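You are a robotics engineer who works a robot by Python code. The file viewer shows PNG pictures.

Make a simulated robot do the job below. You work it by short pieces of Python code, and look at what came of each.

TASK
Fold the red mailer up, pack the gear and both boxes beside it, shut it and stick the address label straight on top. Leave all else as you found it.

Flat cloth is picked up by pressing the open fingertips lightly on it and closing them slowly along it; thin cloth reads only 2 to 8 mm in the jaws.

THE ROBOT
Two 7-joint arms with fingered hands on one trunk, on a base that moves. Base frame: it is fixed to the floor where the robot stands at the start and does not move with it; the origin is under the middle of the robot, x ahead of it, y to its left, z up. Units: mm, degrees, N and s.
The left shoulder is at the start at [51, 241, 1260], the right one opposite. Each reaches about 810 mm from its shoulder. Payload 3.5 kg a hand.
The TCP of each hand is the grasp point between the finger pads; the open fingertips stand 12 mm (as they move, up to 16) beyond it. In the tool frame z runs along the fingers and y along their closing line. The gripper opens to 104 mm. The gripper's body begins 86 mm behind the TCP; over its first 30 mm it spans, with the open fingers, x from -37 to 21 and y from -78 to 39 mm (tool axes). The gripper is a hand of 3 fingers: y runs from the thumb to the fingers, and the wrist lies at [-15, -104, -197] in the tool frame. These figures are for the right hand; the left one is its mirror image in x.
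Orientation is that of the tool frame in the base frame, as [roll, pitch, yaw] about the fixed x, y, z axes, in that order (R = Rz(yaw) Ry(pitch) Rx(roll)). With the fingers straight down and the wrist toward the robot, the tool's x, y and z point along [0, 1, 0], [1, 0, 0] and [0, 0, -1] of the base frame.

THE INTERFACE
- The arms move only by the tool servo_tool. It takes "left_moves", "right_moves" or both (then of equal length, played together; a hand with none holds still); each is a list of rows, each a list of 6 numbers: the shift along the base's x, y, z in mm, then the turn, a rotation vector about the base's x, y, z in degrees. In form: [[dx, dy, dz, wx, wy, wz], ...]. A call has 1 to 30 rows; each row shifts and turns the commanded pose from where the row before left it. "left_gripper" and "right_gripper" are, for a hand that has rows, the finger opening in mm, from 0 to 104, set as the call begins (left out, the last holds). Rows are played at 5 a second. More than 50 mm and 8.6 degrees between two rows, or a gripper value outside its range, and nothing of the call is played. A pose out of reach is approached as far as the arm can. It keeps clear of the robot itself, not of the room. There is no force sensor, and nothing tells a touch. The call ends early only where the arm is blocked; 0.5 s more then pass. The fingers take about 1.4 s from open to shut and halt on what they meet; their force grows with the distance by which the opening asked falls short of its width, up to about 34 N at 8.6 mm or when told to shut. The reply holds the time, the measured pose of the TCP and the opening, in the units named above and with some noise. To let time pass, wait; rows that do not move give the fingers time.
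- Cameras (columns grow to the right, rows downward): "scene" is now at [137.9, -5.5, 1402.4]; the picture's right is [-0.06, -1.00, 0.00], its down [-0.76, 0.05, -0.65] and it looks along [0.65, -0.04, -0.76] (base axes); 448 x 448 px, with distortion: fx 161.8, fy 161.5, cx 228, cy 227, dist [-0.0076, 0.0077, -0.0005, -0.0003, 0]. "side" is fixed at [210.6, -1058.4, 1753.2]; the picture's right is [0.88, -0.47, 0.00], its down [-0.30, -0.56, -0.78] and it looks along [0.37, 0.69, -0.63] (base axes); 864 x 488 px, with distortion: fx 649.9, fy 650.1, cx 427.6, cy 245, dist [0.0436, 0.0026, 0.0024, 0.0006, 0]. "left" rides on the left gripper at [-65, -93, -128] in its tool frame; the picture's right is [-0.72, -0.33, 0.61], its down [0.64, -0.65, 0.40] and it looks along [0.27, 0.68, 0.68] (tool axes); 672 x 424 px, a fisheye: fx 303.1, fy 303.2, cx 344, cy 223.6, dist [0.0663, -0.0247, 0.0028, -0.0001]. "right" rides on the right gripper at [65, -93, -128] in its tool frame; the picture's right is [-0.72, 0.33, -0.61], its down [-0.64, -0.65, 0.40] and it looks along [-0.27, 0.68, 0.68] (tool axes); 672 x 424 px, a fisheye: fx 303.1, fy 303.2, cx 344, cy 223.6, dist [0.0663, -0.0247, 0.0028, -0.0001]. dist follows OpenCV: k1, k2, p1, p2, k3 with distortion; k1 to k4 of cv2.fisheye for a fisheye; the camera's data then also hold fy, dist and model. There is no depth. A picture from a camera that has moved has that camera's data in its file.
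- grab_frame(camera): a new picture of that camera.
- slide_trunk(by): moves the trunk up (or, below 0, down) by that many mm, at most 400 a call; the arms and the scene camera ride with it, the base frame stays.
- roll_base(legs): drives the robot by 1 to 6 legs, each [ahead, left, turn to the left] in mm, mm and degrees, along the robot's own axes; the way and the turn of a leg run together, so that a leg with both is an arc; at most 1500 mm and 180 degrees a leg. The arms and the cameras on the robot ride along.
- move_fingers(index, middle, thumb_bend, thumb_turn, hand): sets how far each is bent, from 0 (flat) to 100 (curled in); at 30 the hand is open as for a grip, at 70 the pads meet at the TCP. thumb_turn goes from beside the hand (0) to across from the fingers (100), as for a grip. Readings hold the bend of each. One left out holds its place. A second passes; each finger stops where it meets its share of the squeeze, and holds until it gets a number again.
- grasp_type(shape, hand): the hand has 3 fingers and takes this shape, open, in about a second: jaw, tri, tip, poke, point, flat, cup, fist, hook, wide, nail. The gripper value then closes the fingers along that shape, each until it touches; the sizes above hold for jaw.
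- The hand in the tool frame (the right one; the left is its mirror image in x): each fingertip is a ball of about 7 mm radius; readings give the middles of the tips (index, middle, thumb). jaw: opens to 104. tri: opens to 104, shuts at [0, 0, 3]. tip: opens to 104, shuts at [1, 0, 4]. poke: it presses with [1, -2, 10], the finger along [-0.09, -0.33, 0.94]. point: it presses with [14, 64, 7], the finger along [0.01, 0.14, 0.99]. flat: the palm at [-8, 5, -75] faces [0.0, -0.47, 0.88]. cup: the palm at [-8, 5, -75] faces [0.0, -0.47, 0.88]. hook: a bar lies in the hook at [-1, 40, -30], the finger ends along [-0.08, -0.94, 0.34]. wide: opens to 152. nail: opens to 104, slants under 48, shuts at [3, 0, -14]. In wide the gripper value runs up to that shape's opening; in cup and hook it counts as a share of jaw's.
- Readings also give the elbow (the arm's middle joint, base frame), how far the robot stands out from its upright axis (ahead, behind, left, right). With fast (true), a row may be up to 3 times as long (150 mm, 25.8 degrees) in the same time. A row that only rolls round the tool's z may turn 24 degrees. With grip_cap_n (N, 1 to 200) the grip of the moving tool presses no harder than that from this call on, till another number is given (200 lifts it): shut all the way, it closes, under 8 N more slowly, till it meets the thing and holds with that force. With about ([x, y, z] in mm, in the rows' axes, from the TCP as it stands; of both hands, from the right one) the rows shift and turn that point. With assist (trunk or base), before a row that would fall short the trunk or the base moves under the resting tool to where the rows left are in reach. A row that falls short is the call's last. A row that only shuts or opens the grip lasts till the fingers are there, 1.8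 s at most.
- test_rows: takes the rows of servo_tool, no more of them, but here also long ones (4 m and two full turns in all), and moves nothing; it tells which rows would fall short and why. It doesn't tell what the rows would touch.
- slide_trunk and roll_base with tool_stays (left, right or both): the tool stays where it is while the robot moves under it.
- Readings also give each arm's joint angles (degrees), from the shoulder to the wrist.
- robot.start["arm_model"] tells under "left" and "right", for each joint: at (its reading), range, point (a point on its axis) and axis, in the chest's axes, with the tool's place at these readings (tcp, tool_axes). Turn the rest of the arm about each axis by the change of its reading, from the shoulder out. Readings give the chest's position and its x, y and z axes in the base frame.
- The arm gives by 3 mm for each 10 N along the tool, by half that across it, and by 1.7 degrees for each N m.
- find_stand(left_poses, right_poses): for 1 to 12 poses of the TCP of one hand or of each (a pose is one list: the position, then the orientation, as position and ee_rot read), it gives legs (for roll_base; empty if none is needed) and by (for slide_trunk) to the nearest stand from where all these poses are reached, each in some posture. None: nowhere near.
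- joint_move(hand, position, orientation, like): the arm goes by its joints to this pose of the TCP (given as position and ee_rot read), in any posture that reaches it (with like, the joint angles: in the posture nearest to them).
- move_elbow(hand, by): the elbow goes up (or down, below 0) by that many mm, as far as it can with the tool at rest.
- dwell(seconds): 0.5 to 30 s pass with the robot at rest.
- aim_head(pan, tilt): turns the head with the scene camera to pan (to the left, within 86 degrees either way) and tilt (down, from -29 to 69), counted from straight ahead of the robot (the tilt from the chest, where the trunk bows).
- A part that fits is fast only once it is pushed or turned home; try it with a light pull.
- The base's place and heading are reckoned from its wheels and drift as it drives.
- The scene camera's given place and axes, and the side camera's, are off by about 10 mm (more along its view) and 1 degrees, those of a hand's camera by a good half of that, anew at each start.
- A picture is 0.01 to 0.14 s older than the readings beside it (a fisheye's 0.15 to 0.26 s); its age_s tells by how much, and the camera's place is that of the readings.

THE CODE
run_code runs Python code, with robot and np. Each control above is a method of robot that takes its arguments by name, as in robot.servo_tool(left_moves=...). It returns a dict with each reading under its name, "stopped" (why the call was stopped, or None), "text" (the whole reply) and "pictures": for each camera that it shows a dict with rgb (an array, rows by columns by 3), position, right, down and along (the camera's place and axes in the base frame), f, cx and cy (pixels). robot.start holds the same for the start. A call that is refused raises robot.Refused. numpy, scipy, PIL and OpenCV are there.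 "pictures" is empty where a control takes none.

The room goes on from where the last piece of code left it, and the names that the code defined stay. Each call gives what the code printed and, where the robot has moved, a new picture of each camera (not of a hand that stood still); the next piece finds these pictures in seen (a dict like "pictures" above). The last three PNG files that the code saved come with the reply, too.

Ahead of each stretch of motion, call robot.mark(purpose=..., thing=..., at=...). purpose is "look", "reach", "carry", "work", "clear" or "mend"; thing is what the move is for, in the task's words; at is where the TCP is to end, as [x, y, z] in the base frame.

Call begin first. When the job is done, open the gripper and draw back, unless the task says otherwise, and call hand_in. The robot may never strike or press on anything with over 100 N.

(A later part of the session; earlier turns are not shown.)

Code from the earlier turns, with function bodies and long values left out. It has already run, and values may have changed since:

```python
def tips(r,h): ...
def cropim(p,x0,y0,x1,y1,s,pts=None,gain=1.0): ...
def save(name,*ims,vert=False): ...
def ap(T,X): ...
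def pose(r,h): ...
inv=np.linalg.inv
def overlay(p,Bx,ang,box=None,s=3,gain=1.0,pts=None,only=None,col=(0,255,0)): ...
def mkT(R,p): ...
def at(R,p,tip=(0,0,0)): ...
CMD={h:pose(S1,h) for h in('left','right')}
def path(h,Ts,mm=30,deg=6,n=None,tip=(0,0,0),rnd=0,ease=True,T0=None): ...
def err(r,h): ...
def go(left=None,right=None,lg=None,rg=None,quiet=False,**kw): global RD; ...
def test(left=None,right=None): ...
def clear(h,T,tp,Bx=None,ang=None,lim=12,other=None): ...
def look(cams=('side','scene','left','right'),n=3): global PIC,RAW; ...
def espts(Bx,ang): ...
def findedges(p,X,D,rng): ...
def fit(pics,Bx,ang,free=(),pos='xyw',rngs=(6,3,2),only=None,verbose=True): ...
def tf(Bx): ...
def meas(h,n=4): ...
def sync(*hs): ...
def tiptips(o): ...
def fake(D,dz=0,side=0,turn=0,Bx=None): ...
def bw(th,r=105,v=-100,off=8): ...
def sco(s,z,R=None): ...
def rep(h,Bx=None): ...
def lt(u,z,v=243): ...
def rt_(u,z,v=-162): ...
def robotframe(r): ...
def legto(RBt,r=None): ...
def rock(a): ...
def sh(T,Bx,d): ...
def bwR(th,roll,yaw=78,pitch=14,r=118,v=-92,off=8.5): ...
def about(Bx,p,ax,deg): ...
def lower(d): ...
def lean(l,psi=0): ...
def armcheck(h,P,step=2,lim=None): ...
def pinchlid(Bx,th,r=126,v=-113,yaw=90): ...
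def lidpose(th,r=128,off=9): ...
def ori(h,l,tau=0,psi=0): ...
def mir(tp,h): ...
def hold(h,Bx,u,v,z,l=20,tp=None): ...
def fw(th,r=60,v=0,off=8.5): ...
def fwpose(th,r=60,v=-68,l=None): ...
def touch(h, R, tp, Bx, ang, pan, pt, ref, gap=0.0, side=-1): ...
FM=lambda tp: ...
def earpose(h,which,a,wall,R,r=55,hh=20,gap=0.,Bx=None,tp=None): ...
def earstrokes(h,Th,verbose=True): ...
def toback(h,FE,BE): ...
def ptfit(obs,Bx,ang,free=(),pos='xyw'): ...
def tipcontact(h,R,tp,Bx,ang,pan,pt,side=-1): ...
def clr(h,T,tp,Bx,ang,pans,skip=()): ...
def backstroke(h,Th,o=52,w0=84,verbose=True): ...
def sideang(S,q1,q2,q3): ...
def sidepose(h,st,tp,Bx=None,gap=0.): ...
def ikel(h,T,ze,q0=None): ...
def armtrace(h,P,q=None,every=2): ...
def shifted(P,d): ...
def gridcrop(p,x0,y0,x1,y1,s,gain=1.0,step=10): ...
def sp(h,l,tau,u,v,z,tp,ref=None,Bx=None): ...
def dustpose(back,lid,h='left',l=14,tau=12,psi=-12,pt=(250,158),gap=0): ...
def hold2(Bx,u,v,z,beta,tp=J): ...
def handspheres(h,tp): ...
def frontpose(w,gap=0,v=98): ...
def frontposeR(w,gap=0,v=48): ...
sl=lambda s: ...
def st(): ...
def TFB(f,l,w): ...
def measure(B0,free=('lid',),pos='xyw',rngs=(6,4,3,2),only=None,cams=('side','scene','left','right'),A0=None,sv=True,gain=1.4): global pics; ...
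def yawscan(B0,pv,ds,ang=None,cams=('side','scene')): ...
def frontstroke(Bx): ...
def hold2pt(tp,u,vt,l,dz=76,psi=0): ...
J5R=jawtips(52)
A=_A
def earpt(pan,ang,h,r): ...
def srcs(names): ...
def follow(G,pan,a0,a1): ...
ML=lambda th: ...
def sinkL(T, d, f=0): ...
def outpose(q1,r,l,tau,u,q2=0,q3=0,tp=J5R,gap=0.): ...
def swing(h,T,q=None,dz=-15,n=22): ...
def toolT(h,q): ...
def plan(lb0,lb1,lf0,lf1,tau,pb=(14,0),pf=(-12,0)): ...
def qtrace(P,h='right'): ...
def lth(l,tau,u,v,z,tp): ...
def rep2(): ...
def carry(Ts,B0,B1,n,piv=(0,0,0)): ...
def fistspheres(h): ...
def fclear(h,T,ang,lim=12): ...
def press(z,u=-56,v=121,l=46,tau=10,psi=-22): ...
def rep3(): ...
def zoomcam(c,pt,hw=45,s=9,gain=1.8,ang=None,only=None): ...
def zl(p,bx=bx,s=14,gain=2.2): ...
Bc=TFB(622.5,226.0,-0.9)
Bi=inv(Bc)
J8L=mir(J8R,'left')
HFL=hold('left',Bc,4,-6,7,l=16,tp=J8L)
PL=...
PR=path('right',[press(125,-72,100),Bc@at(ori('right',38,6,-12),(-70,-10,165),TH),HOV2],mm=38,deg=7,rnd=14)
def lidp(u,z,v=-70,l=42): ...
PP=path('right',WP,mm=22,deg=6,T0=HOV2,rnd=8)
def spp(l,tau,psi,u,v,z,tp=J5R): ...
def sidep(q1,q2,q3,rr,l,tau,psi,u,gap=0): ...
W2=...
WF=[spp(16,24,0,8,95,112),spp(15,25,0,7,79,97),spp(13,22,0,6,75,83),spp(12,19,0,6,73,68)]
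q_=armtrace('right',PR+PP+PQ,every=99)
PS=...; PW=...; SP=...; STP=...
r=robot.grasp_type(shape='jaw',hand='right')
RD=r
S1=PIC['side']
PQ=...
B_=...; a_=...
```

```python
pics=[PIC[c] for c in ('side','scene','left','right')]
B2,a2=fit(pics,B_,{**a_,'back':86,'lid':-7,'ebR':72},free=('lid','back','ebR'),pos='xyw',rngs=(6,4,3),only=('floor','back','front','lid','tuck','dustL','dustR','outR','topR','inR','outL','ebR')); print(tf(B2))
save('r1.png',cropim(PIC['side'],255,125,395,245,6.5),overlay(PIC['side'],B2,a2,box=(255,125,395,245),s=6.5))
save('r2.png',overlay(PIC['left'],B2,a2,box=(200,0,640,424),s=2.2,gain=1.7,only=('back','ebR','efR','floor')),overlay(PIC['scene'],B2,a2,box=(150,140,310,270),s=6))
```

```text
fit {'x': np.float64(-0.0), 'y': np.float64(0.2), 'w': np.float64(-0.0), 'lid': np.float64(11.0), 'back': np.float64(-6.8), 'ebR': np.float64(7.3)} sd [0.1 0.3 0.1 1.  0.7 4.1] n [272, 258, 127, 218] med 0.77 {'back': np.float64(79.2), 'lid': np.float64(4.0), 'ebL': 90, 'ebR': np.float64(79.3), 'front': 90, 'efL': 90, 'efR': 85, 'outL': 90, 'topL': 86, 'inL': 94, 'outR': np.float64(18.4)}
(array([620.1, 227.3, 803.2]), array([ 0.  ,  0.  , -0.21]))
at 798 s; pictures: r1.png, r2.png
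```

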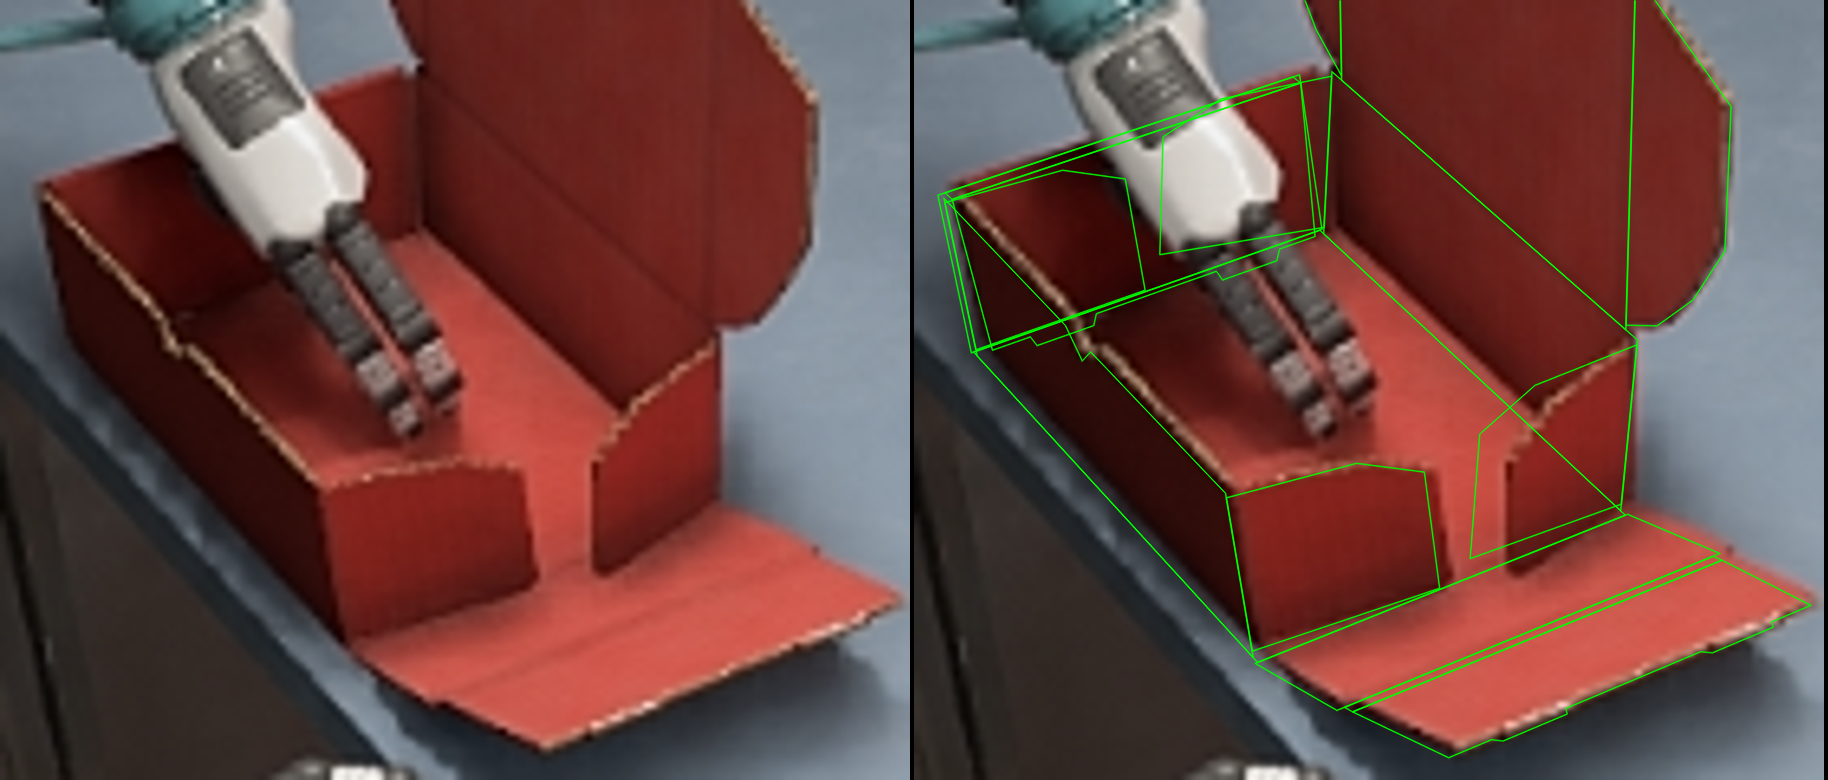

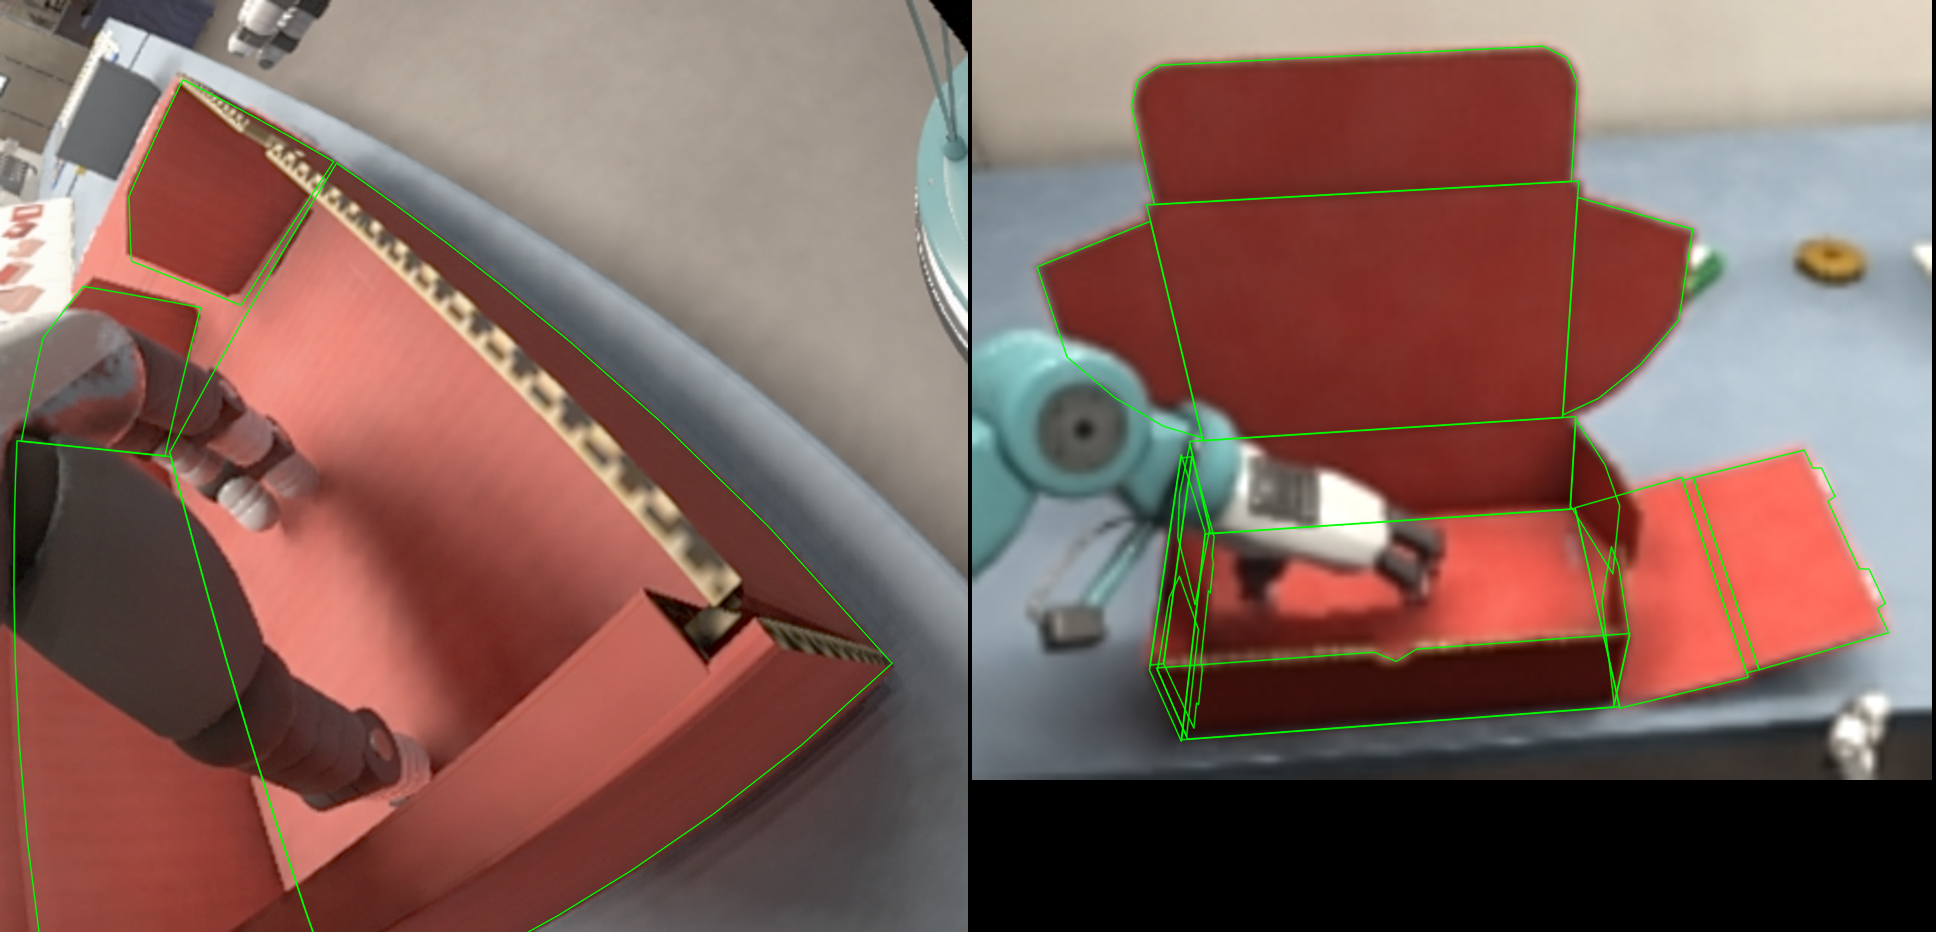

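```python
Bc=TFB(620.5,227.0,-0.3); Bi=inv(Bc); A.update(back=84.5,lid=-2,ebR=67,efR=82,outR=18.4)
G0=sh(Bc@mkT(ori('right',19,3,17),earpt('ebR',A,46,48)),Bc,(0,1,2))
Wu=[spp(68,-4,-15,-106,248,54),spp(42,-5,-6,-42,200,92),Bc@at(ori('right',20,0,12),(20,-140,108),FM(J5R)),sh(G0,Bc,(-10,2,48)),G0]
PU=path('right',Wu,mm=34,deg=8,tip=FM(J5R),rnd=12)
PB=[follow(G0,'ebR',A,{**A,'back':84.5+s*8.5,'ebR':67+s*23}) for s in (.15,.4,.65,.88,1,1)]
for i,T in enumerate(PU): print(i,ap(Bi@T,J5R).round().astype(int).tolist(),clear('right',T,J5R,Bc,A,lim=12,other=(pose(RD,'left'),J8L)))
test(right=PU+PB); q_=armtrace('right',PU+PB,every=4)
robot.mark(purpose='mend',thing='back wall of the red mailer',at=PB[-1][:3,3].round().tolist())
if q_[5]<-20:
    go(right=PU,quiet=True); print(ap(Bi,tips(RD,'right')).round(1).tolist(),RD['right_joint angles'])
    go(right=[G0],rg=0,grip_cap_n=20,quiet=True); print(RD['right_opening'],ap(Bi,tips(RD,'right')).round(1).tolist())
    go(right=PB,quiet=True); print(err(RD,'right'))
    a0={**A,'back':90,'ebR':90,'lid':-1}
    B_,a_=measure(Bc,free=('lid',),A0=a0,only=('floor','back','front','lid','tuck','dustL','dustR','outR','topR','inR','outL'),sv=False)
    save('r1.png',overlay(PIC['right'],B_,a_,box=(120,0,560,400),s=2.2,gain=1.8),overlay(PIC['side'],B_,a_,box=(255,45,405,255),s=4.2))
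```

```text
0 [[-110, -253, 21], [-106, -254, 37], [-129, -317, 27]] {}
1 [[-110, -249, 37], [-104, -250, 53], [-129, -312, 45]] {}
2 [[-101, -241, 52], [-93, -242, 67], [-119, -304, 60]] {}
3 [[-84, -227, 63], [-74, -229, 77], [-99, -291, 72]] {}
4 [[-67, -214, 74], [-55, -215, 87], [-78, -279, 84]] {}
5 [[-50, -200, 85], [-37, -201, 96], [-57, -266, 94]] {}
6 [[-34, -186, 91], [-20, -186, 101], [-35, -252, 100]] {}
7 [[-19, -171, 96], [-4, -170, 104], [-13, -237, 103]] {}
8 [[-4, -157, 101], [12, -154, 107], [9, -222, 106]] {}
9 [[11, -140, 104], [26, -136, 109], [30, -204, 107]] {}
10 [[14, -112, 94], [30, -107, 99], [39, -174, 94]] {}
11 [[21, -110, 63], [36, -104, 68], [46, -171, 63]] {}
12 [[24, -110, 47], [39, -105, 52], [49, -172, 47]] {}
right every row is in reach
right fingertips at the last pose, as now bent (base frame): [[627.0, 212.0, 841.0], [642.0, 214.0, 849.0], [634.0, 146.0, 843.0]]
0 elb [ 163. -295. 1040.] wr [284. -98. 882.] q [ 12.  70. -65. 124. -77. -45.  39.] 0.0
4 elb [ 228. -303. 1089.] wr [ 388.  -81. 1031.] q [ 52.  73. -70. 134.  18. -36. -11.] 0.0
8 elb [ 344. -241. 1089.] wr [ 563.  -68. 1098.] q [ 75.  50. -70.  99.  93. -54. -67.] 0.0
12 elb [ 395. -162. 1058.] wr [ 645.  -37. 1040.] q [ 73.  31. -68.  69. 105. -65. -91.] 0.0
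16 elb [ 368. -194. 1047.] wr [ 571.   -2. 1030.] q [ 68.  39. -72.  93.  76. -44. -51.] 0.0
18 elb [ 365. -195. 1043.] wr [ 562.    4. 1027.] q [ 67.  39. -72.  95.  70. -43. -45.] 0.0
[[21.3, -112.2, 44.9], [36.7, -105.8, 50.2], [48.3, -174.3, 44.7]] [75.3, 32.3, -73.1, 68.2, 108.6, -62.8, -92.7]
0.1 [[30.2, -137.8, 44.2], [45.0, -130.6, 49.3], [40.3, -148.4, 46.8]]
(array([ 2. , -1.6, -0.7]), array([-0.2,  0.1,  0.2]))
fit {'x': np.float64(2.4), 'y': np.float64(1.3), 'w': np.float64(-0.2), 'lid': np.float64(0.0)} sd [0.1 0.2 0.1 0.2] n [230, 235, 50, 182] med 0.68 {'back': 90, 'lid': np.float64(-1.0), 'ebL': 90, 'ebR': 90, 'front': 90, 'efL': 90, 'efR': 82, 'outL': 90, 'topL': 86, 'inL': 94, 'outR': 18.4}
(array([622.9, 228.2, 803.2]), array([ 0.  ,  0.  , -0.45]))
at 805 s; pictures: scene, right, side, r1.png
```

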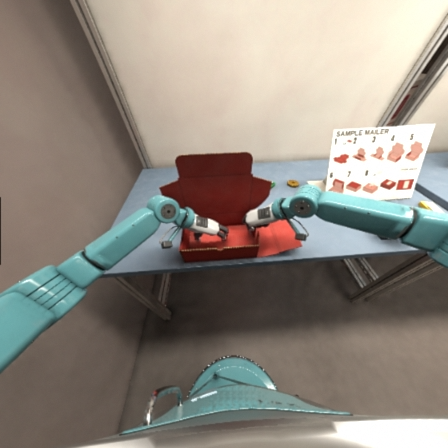

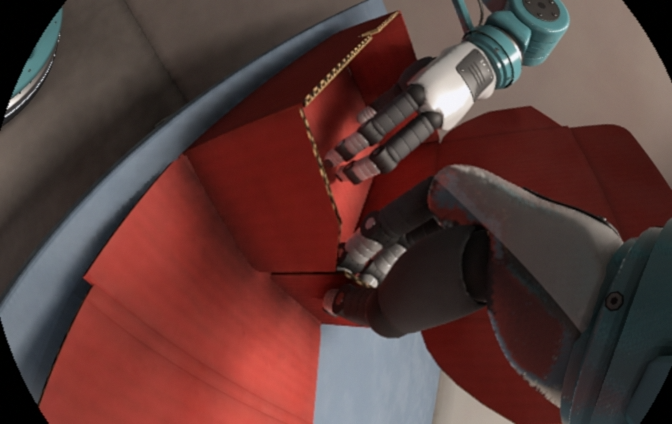

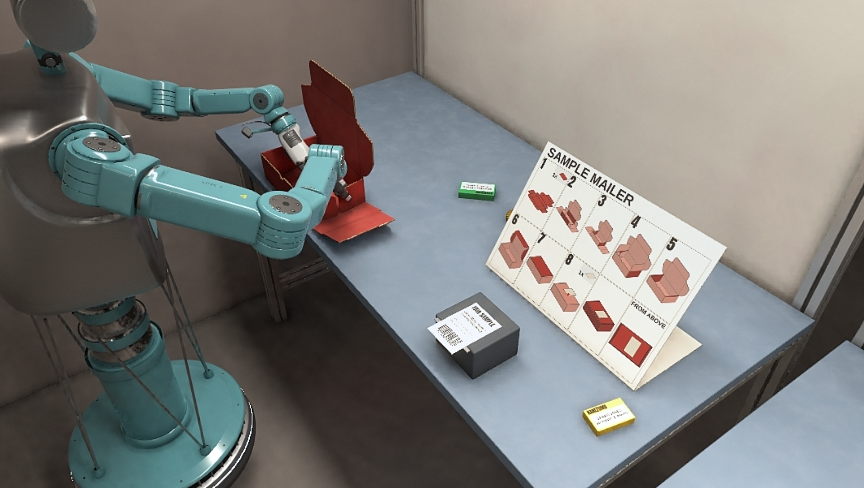

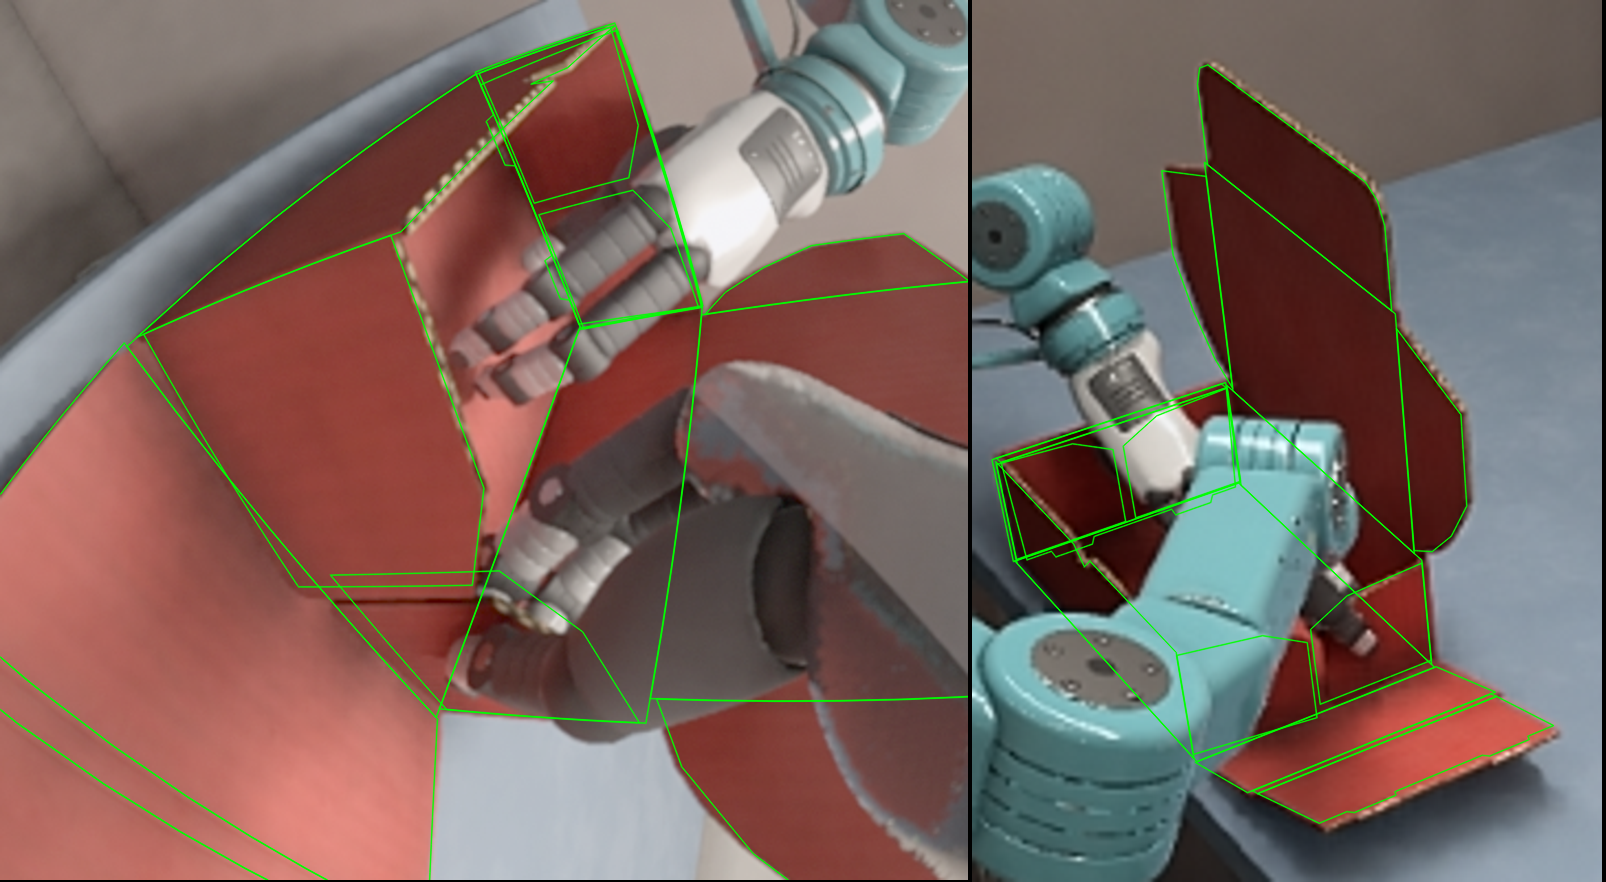

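```python
Bc=TFB(622,227.6,-0.4); Bi=inv(Bc); A.update(back=89.5,lid=-1,ebR=84)
T0=CMD['right'].copy()
Wd=[sh(T0,Bc,(-12,-6,54)),Bc@at(ori('right',32,-2,-4),(-14,-150,106),FM(J5R)),spp(44,-6,-8,-45,200,94),spp(68,-4,-15,-106,250,52),spp(84,0,-16,-108,256,19)]
PQ=path('right',Wd,mm=34,deg=7.5,tip=FM(J5R),rnd=12)
for i,T in enumerate(PQ): print(i,ap(Bi@T,J5R).round().astype(int).tolist(),clear('right',T,J5R,Bc,A,lim=12,other=(pose(RD,'left'),J8L)))
test(right=PQ); q_=armtrace('right',PQ,every=4)
robot.mark(purpose='reach',thing='right side wall of the red mailer',at=PQ[-1][:3,3].round().tolist())
go(right=[T0],rg=52,grip_cap_n=200,quiet=True)
go(right=PQ); print(ap(Bi,tips(RD,'right')).round(1).tolist())
B_,a_=measure(Bc,free=('lid','outR'),only=('floor','back','front','lid','tuck','dustL','dustR','outR','topR','inR','outL'),sv=False)
save('r1.png',overlay(PIC['side'],B_,a_,box=(255,125,395,245),s=6.5),overlay(PIC['right'],B_,a_,box=(250,100,520,380),s=3,gain=1.8))
```

```text
0 [[21, -91, 59], [37, -92, 66], [21, -158, 61]] {}
1 [[13, -96, 90], [28, -97, 97], [13, -163, 92]] {}
2 [[-4, -122, 98], [11, -123, 105], [-5, -189, 102]] {}
3 [[-21, -150, 101], [-7, -150, 109], [-23, -216, 107]] {}
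4 [[-37, -176, 95], [-24, -177, 105], [-43, -242, 103]] {}
5 [[-53, -200, 87], [-41, -202, 98], [-64, -265, 96]] {}
6 [[-70, -216, 74], [-59, -217, 87], [-84, -280, 83]] {}
7 [[-88, -230, 61], [-78, -232, 75], [-104, -294, 70]] {}
8 [[-104, -245, 48], [-97, -246, 63], [-124, -308, 56]] {}
9 [[-109, -251, 33], [-104, -252, 49], [-129, -315, 40]] {}
10 [[-109, -254, 18], [-106, -255, 35], [-128, -318, 24]] {}
11 [[-109, -256, 11], [-107, -256, 27], [-128, -319, 17]] {}
right every row is in reach
right fingertips at the last pose, as now bent (base frame): [[506.0, 2.0, 808.0], [510.0, 6.0, 829.0], [505.0, -9.0, 817.0]]
0 elb [ 371. -205. 1079.] wr [ 557.    2. 1047.] q [ 76.  42. -82.  97.  73. -39. -41.] 0.0
4 elb [ 289. -280. 1102.] wr [ 456.  -57. 1076.] q [ 72.  63. -79. 124.  51. -41. -26.] 0.0
8 elb [ 187. -307. 1082.] wr [307. -88. 956.] q [ 32.  76. -75. 135. -43. -42.  25.] 0.0
11 elb [ 182. -291. 1038.] wr [ 283. -103.  856.] q [ 24.  69. -80. 118. -86. -52.  46.] 0.0
t 809.4 stopped None base [48.6, 226.5, 5.5] chest [108.7, 236.1, 1172.5]
  right [504.1, 1.2, 818.6] [-180.0, 83.8, 170.5] open 49.1 jaw bend [50.0, 50.0, 51.0, 100.0] q [20.0, 68.0, -75.1, 117.1, -86.3, -49.7, 46.5] elb [210.3, -263.3, 1034.4]
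  err left [-0.3 -3.7  7.6] [ 0.2 -0.2 -0.2]
  err right [ 1.8 -0.1 -1.5] [0.  0.2 0.1]
[[-107.7, -256.2, 9.0], [-105.2, -257.0, 26.0], [-125.5, -319.9, 15.3]]
fit {'x': np.float64(-1.8), 'y': np.float64(0.8), 'w': np.float64(0.2), 'lid': np.float64(-0.3), 'outR': np.float64(-2.1)} sd [0.1 0.2 0.1 0.2 0.2] n [264, 245, 122, 188] med 0.74 {'back': 89.5, 'lid': np.float64(-1.3), 'ebL': 90, 'ebR': 84, 'front': 90, 'efL': 90, 'efR': 82, 'outL': 90, 'topL': 86, 'inL': 94, 'outR': np.float64(16.3)}
(array([620.2, 228.4, 803.2]), array([ 0.  ,  0.  , -0.22]))
at 809 s; pictures: scene, right, side, r1.png
```

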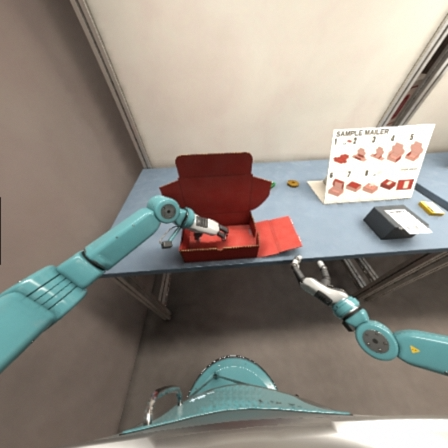

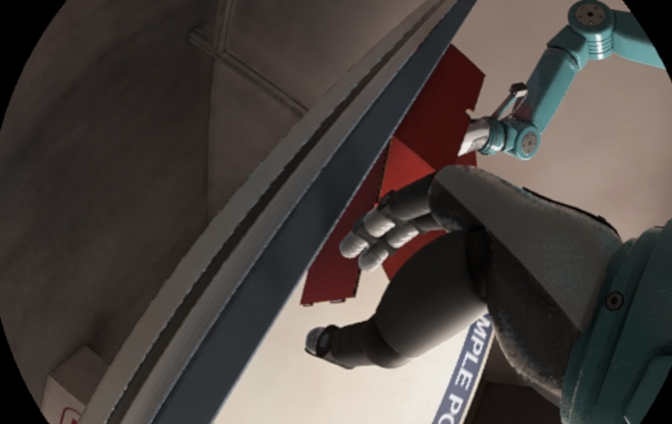

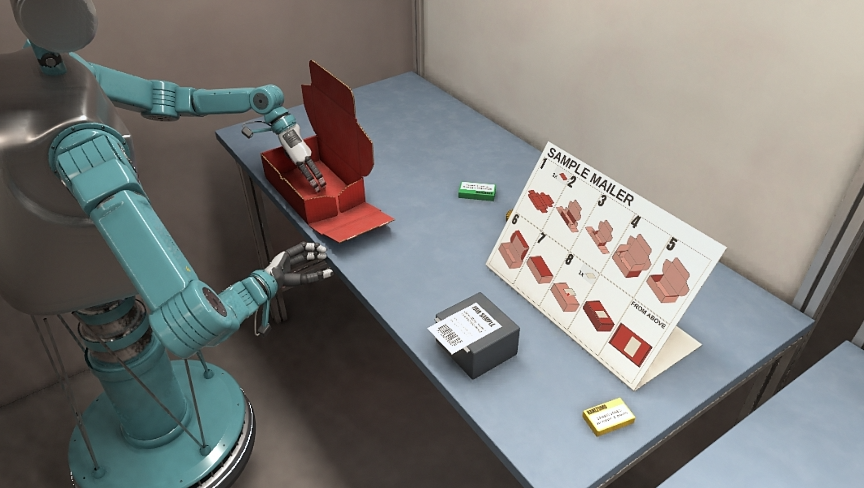

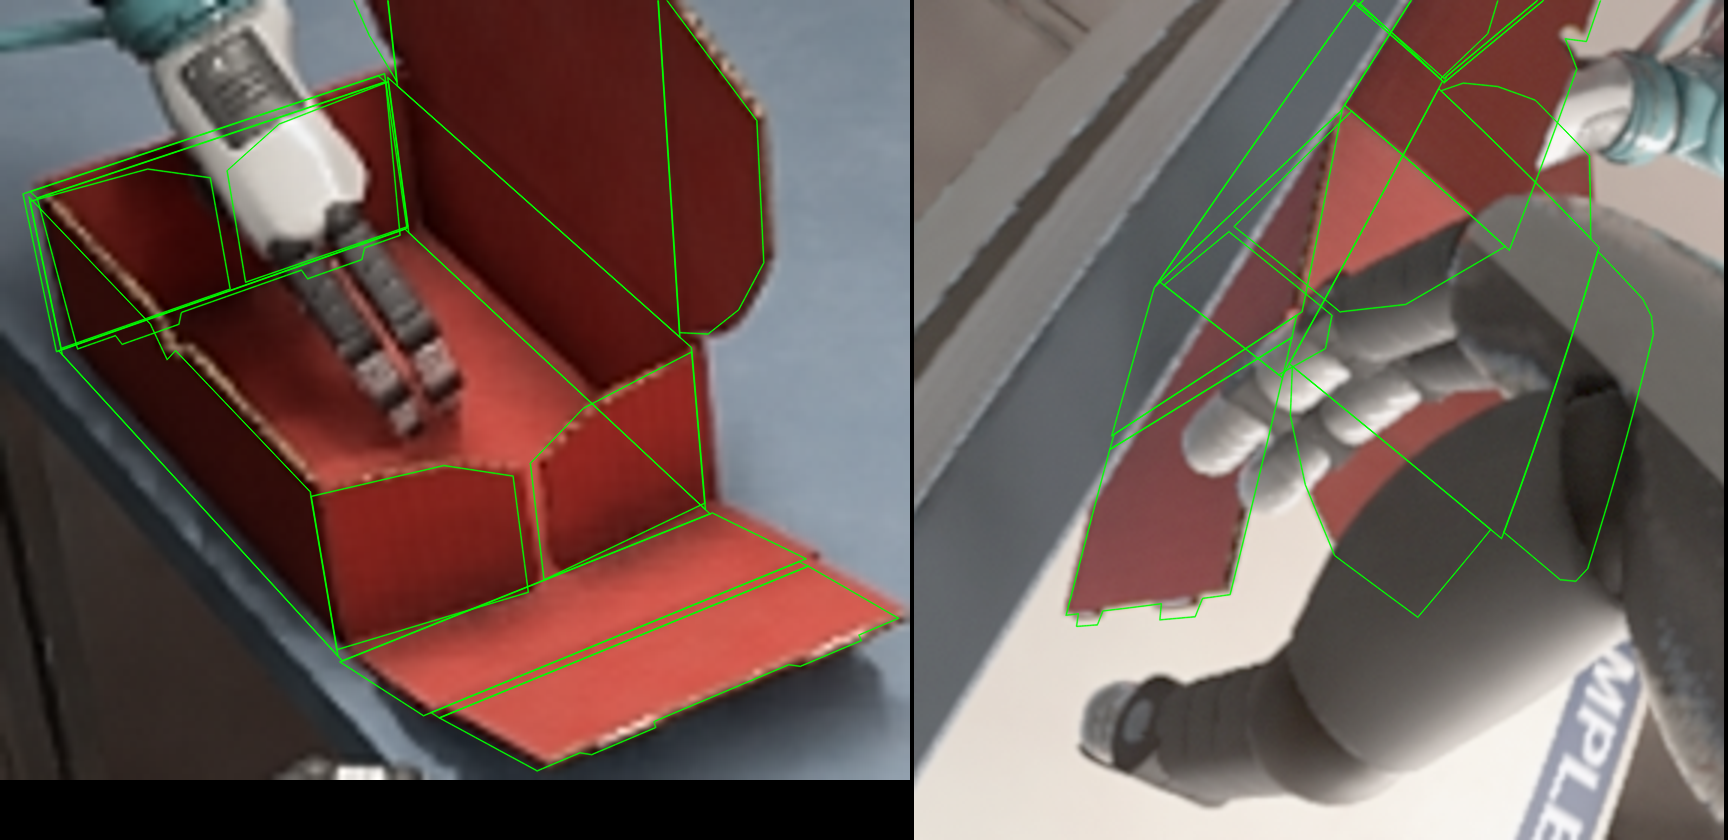

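```python
Bc=TFB(621,228,-0.3); Bi=inv(Bc); A.update(lid=-1.3,outR=16.3)
SP=[sidep(*s) for s in STP]
PE=[spp(84,0,-16,-90,257,20),spp(84,0,-16,-70,258,20),spp(83,0,-17,-57,259,21)]
PS=path('right',[s[0] for s in SP[:5]],mm=18,deg=6,tip=FM(J5R),rnd=8,T0=PE[-1],ease=False)
test(right=PE+PS); q_=armtrace('right',PE+PS,every=4)
robot.mark(purpose='work',thing='right side wall of the red mailer',at=PS[-1][:3,3].round().tolist())
go(right=PE+PS[:6],quiet=True); print(ap(Bi,tips(RD,'right')).round(1).tolist(),err(RD,'right')[0],err(RD,'left')[0])
look(('side','scene')); S1=dict(PIC)
save('r1.png',cropim(S1['side'],255,105,395,245,6),cropim(S1['scene'],160,140,320,280,6))
print(RD['right_joint angles'])
```

```text
right every row is in reach
right fingertips at the last pose, as now bent (base frame): [[601.0, 194.0, 921.0], [616.0, 194.0, 927.0], [612.0, 130.0, 906.0]]
0 elb [ 182. -288. 1033.] wr [ 300. -105.  857.] q [ 22.  67. -74. 116. -85. -48.  47.] 0.0
4 elb [ 203. -289. 1042.] wr [344. -86. 911.] q [ 31.  68. -72. 122. -53. -43.  30.] 0.0
8 elb [ 238. -297. 1087.] wr [ 398.  -78. 1019.] q [ 55.  71. -75. 130.   3. -38.   7.] 0.0
12 elb [ 289. -282. 1110.] wr [ 469.  -70. 1073.] q [ 75.  64. -82. 121.  52. -32. -19.] 0.0
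16 elb [ 341. -240. 1089.] wr [ 554.  -59. 1072.] q [ 75.  51. -76. 100. 104. -37. -63.] 0.0
[[-30.5, -231.5, 81.8], [-20.3, -235.6, 95.1], [-50.6, -294.7, 86.0]] [ 2.9 -1.8  0.3] [-0.9 -2.7  8.1]
[51.7, 70.5, -71.1, 130.0, 4.8, -37.8, 3.9]
at 812 s; pictures: scene, right, side, r1.png
```

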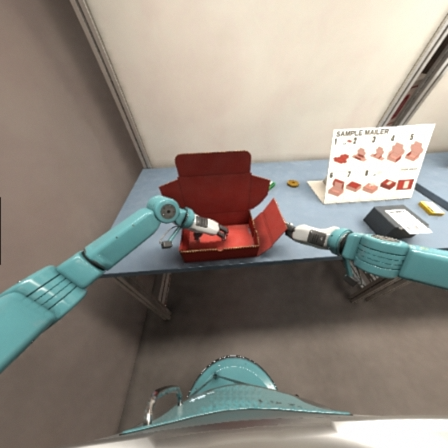

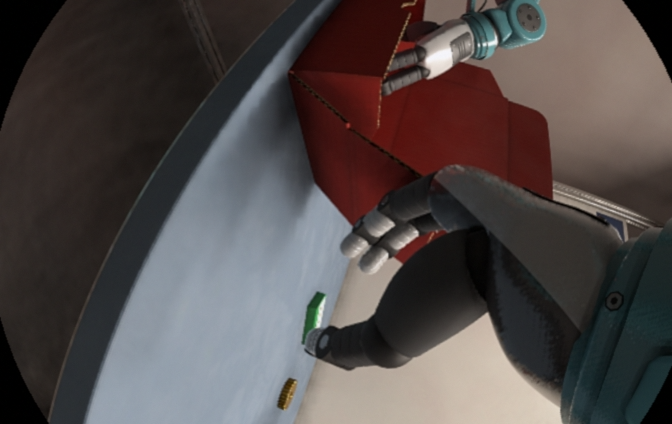

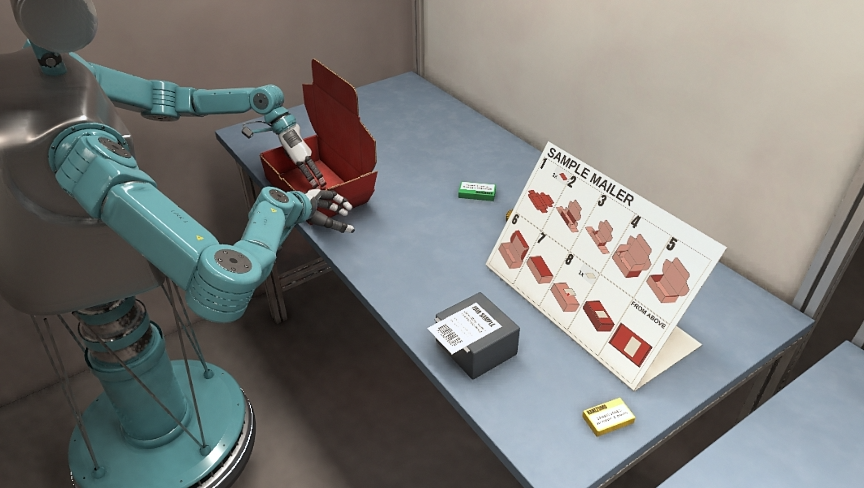

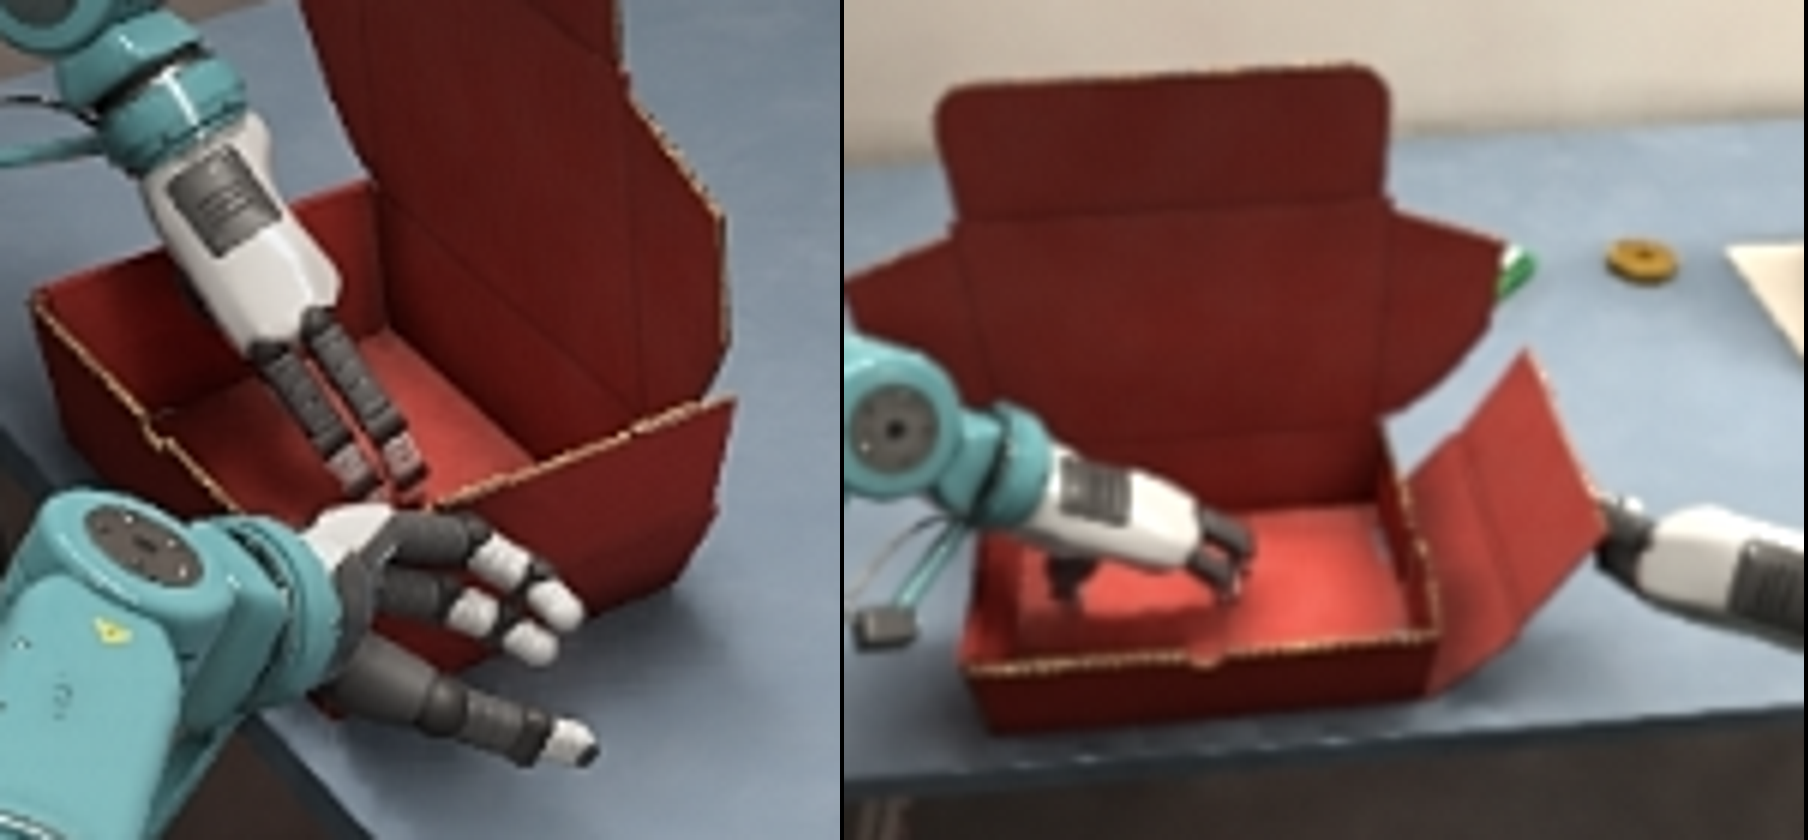

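```python
look(); pics=[PIC[c] for c in ('side','scene','left','right')]
B_,a_=fit(pics,Bc,{**A,'outR':48,'topR':12,'inR':12,'ebR':88,'efR':88,'lid':-2},free=('outR','inR','lid'),pos='xyw',rngs=(8,6,4,3),only=('floor','back','front','lid','tuck','dustL','dustR','outR','topR','inR','outL')); print(tf(B_))
print(clear('right',pose(RD,'right'),J5R,B_,a_,lim=10))
P=PS[6:]
go(right=P+[P[-1]],quiet=True); print(ap(Bi,tips(RD,'right')).round(1).tolist(),err(RD,'right')[0],err(RD,'left')[0],RD['right_joint angles'])
B_,a_=measure(B_,free=('outR','inR','lid'),A0={**a_,'outR':88,'topR':20,'inR':20},rngs=(8,6,4,3),only=('floor','back','front','lid','tuck','dustL','dustR','outR','topR','inR','outL'),sv=False)
save('r1.png',overlay(PIC['right'],B_,a_,box=(150,0,600,424),s=2,gain=1.8),overlay(PIC['scene'],B_,a_,box=(160,140,320,280),s=6))
save('r2.png',overlay(PIC['left'],B_,a_,box=(130,0,450,260),s=3,gain=1.8),overlay(PIC['side'],B_,a_,box=(255,55,405,245),s=4.5))
```

```text
fit {'x': np.float64(3.7), 'y': np.float64(-1.4), 'w': np.float64(0.1), 'outR': np.float64(4.6), 'inR': np.float64(-4.0), 'lid': np.float64(-0.4)} sd [0.3 0.3 0.1 0.5 1.4 0.2] n [213, 260, 52, 154] med 0.63 {'back': 89.5, 'lid': np.float64(-2.4), 'ebL': 90, 'ebR': 88, 'front': 90, 'efL': 90, 'efR': 88, 'outL': 90, 'topL': 86, 'inL': 94, 'outR': np.float64(52.6), 'topR': 12, 'inR': np.float64(8.0)}
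(array([624.7, 226.6, 803.2]), array([ 0.  ,  0.  , -0.22]))
{'inR': (1, 'middle1')}
[[-1.9, -110.0, 116.3], [13.8, -109.7, 122.8], [1.7, -172.2, 101.9]] [ 0.1 -2.9 -2.4] [ 0.1 -2.9  7.8] [76.9, 51.1, -79.2, 99.4, 106.4, -34.6, -64.2]
fit {'x': np.float64(0.1), 'y': np.float64(4.9), 'w': np.float64(0.5), 'outR': np.float64(2.5), 'inR': np.float64(-25.6), 'lid': np.float64(0.3)} sd [0.1 0.1 0.1 0.4 1.2 0.1] n [251, 338, 33, 202] med 0.56 {'back': 89.5, 'lid': np.float64(-2.1), 'ebL': 90, 'ebR': 88, 'front': 90, 'efL': 90, 'efR': 88, 'outL': 90, 'topL': 86, 'inL': 94, 'outR': np.float64(90.5), 'topR': 20, 'inR': np.float64(-5.6)}
(array([624.8, 231.5, 803.2]), array([0.  , 0.  , 0.26]))
at 814 s; pictures: scene, right, side, r1.png, r2.png
```

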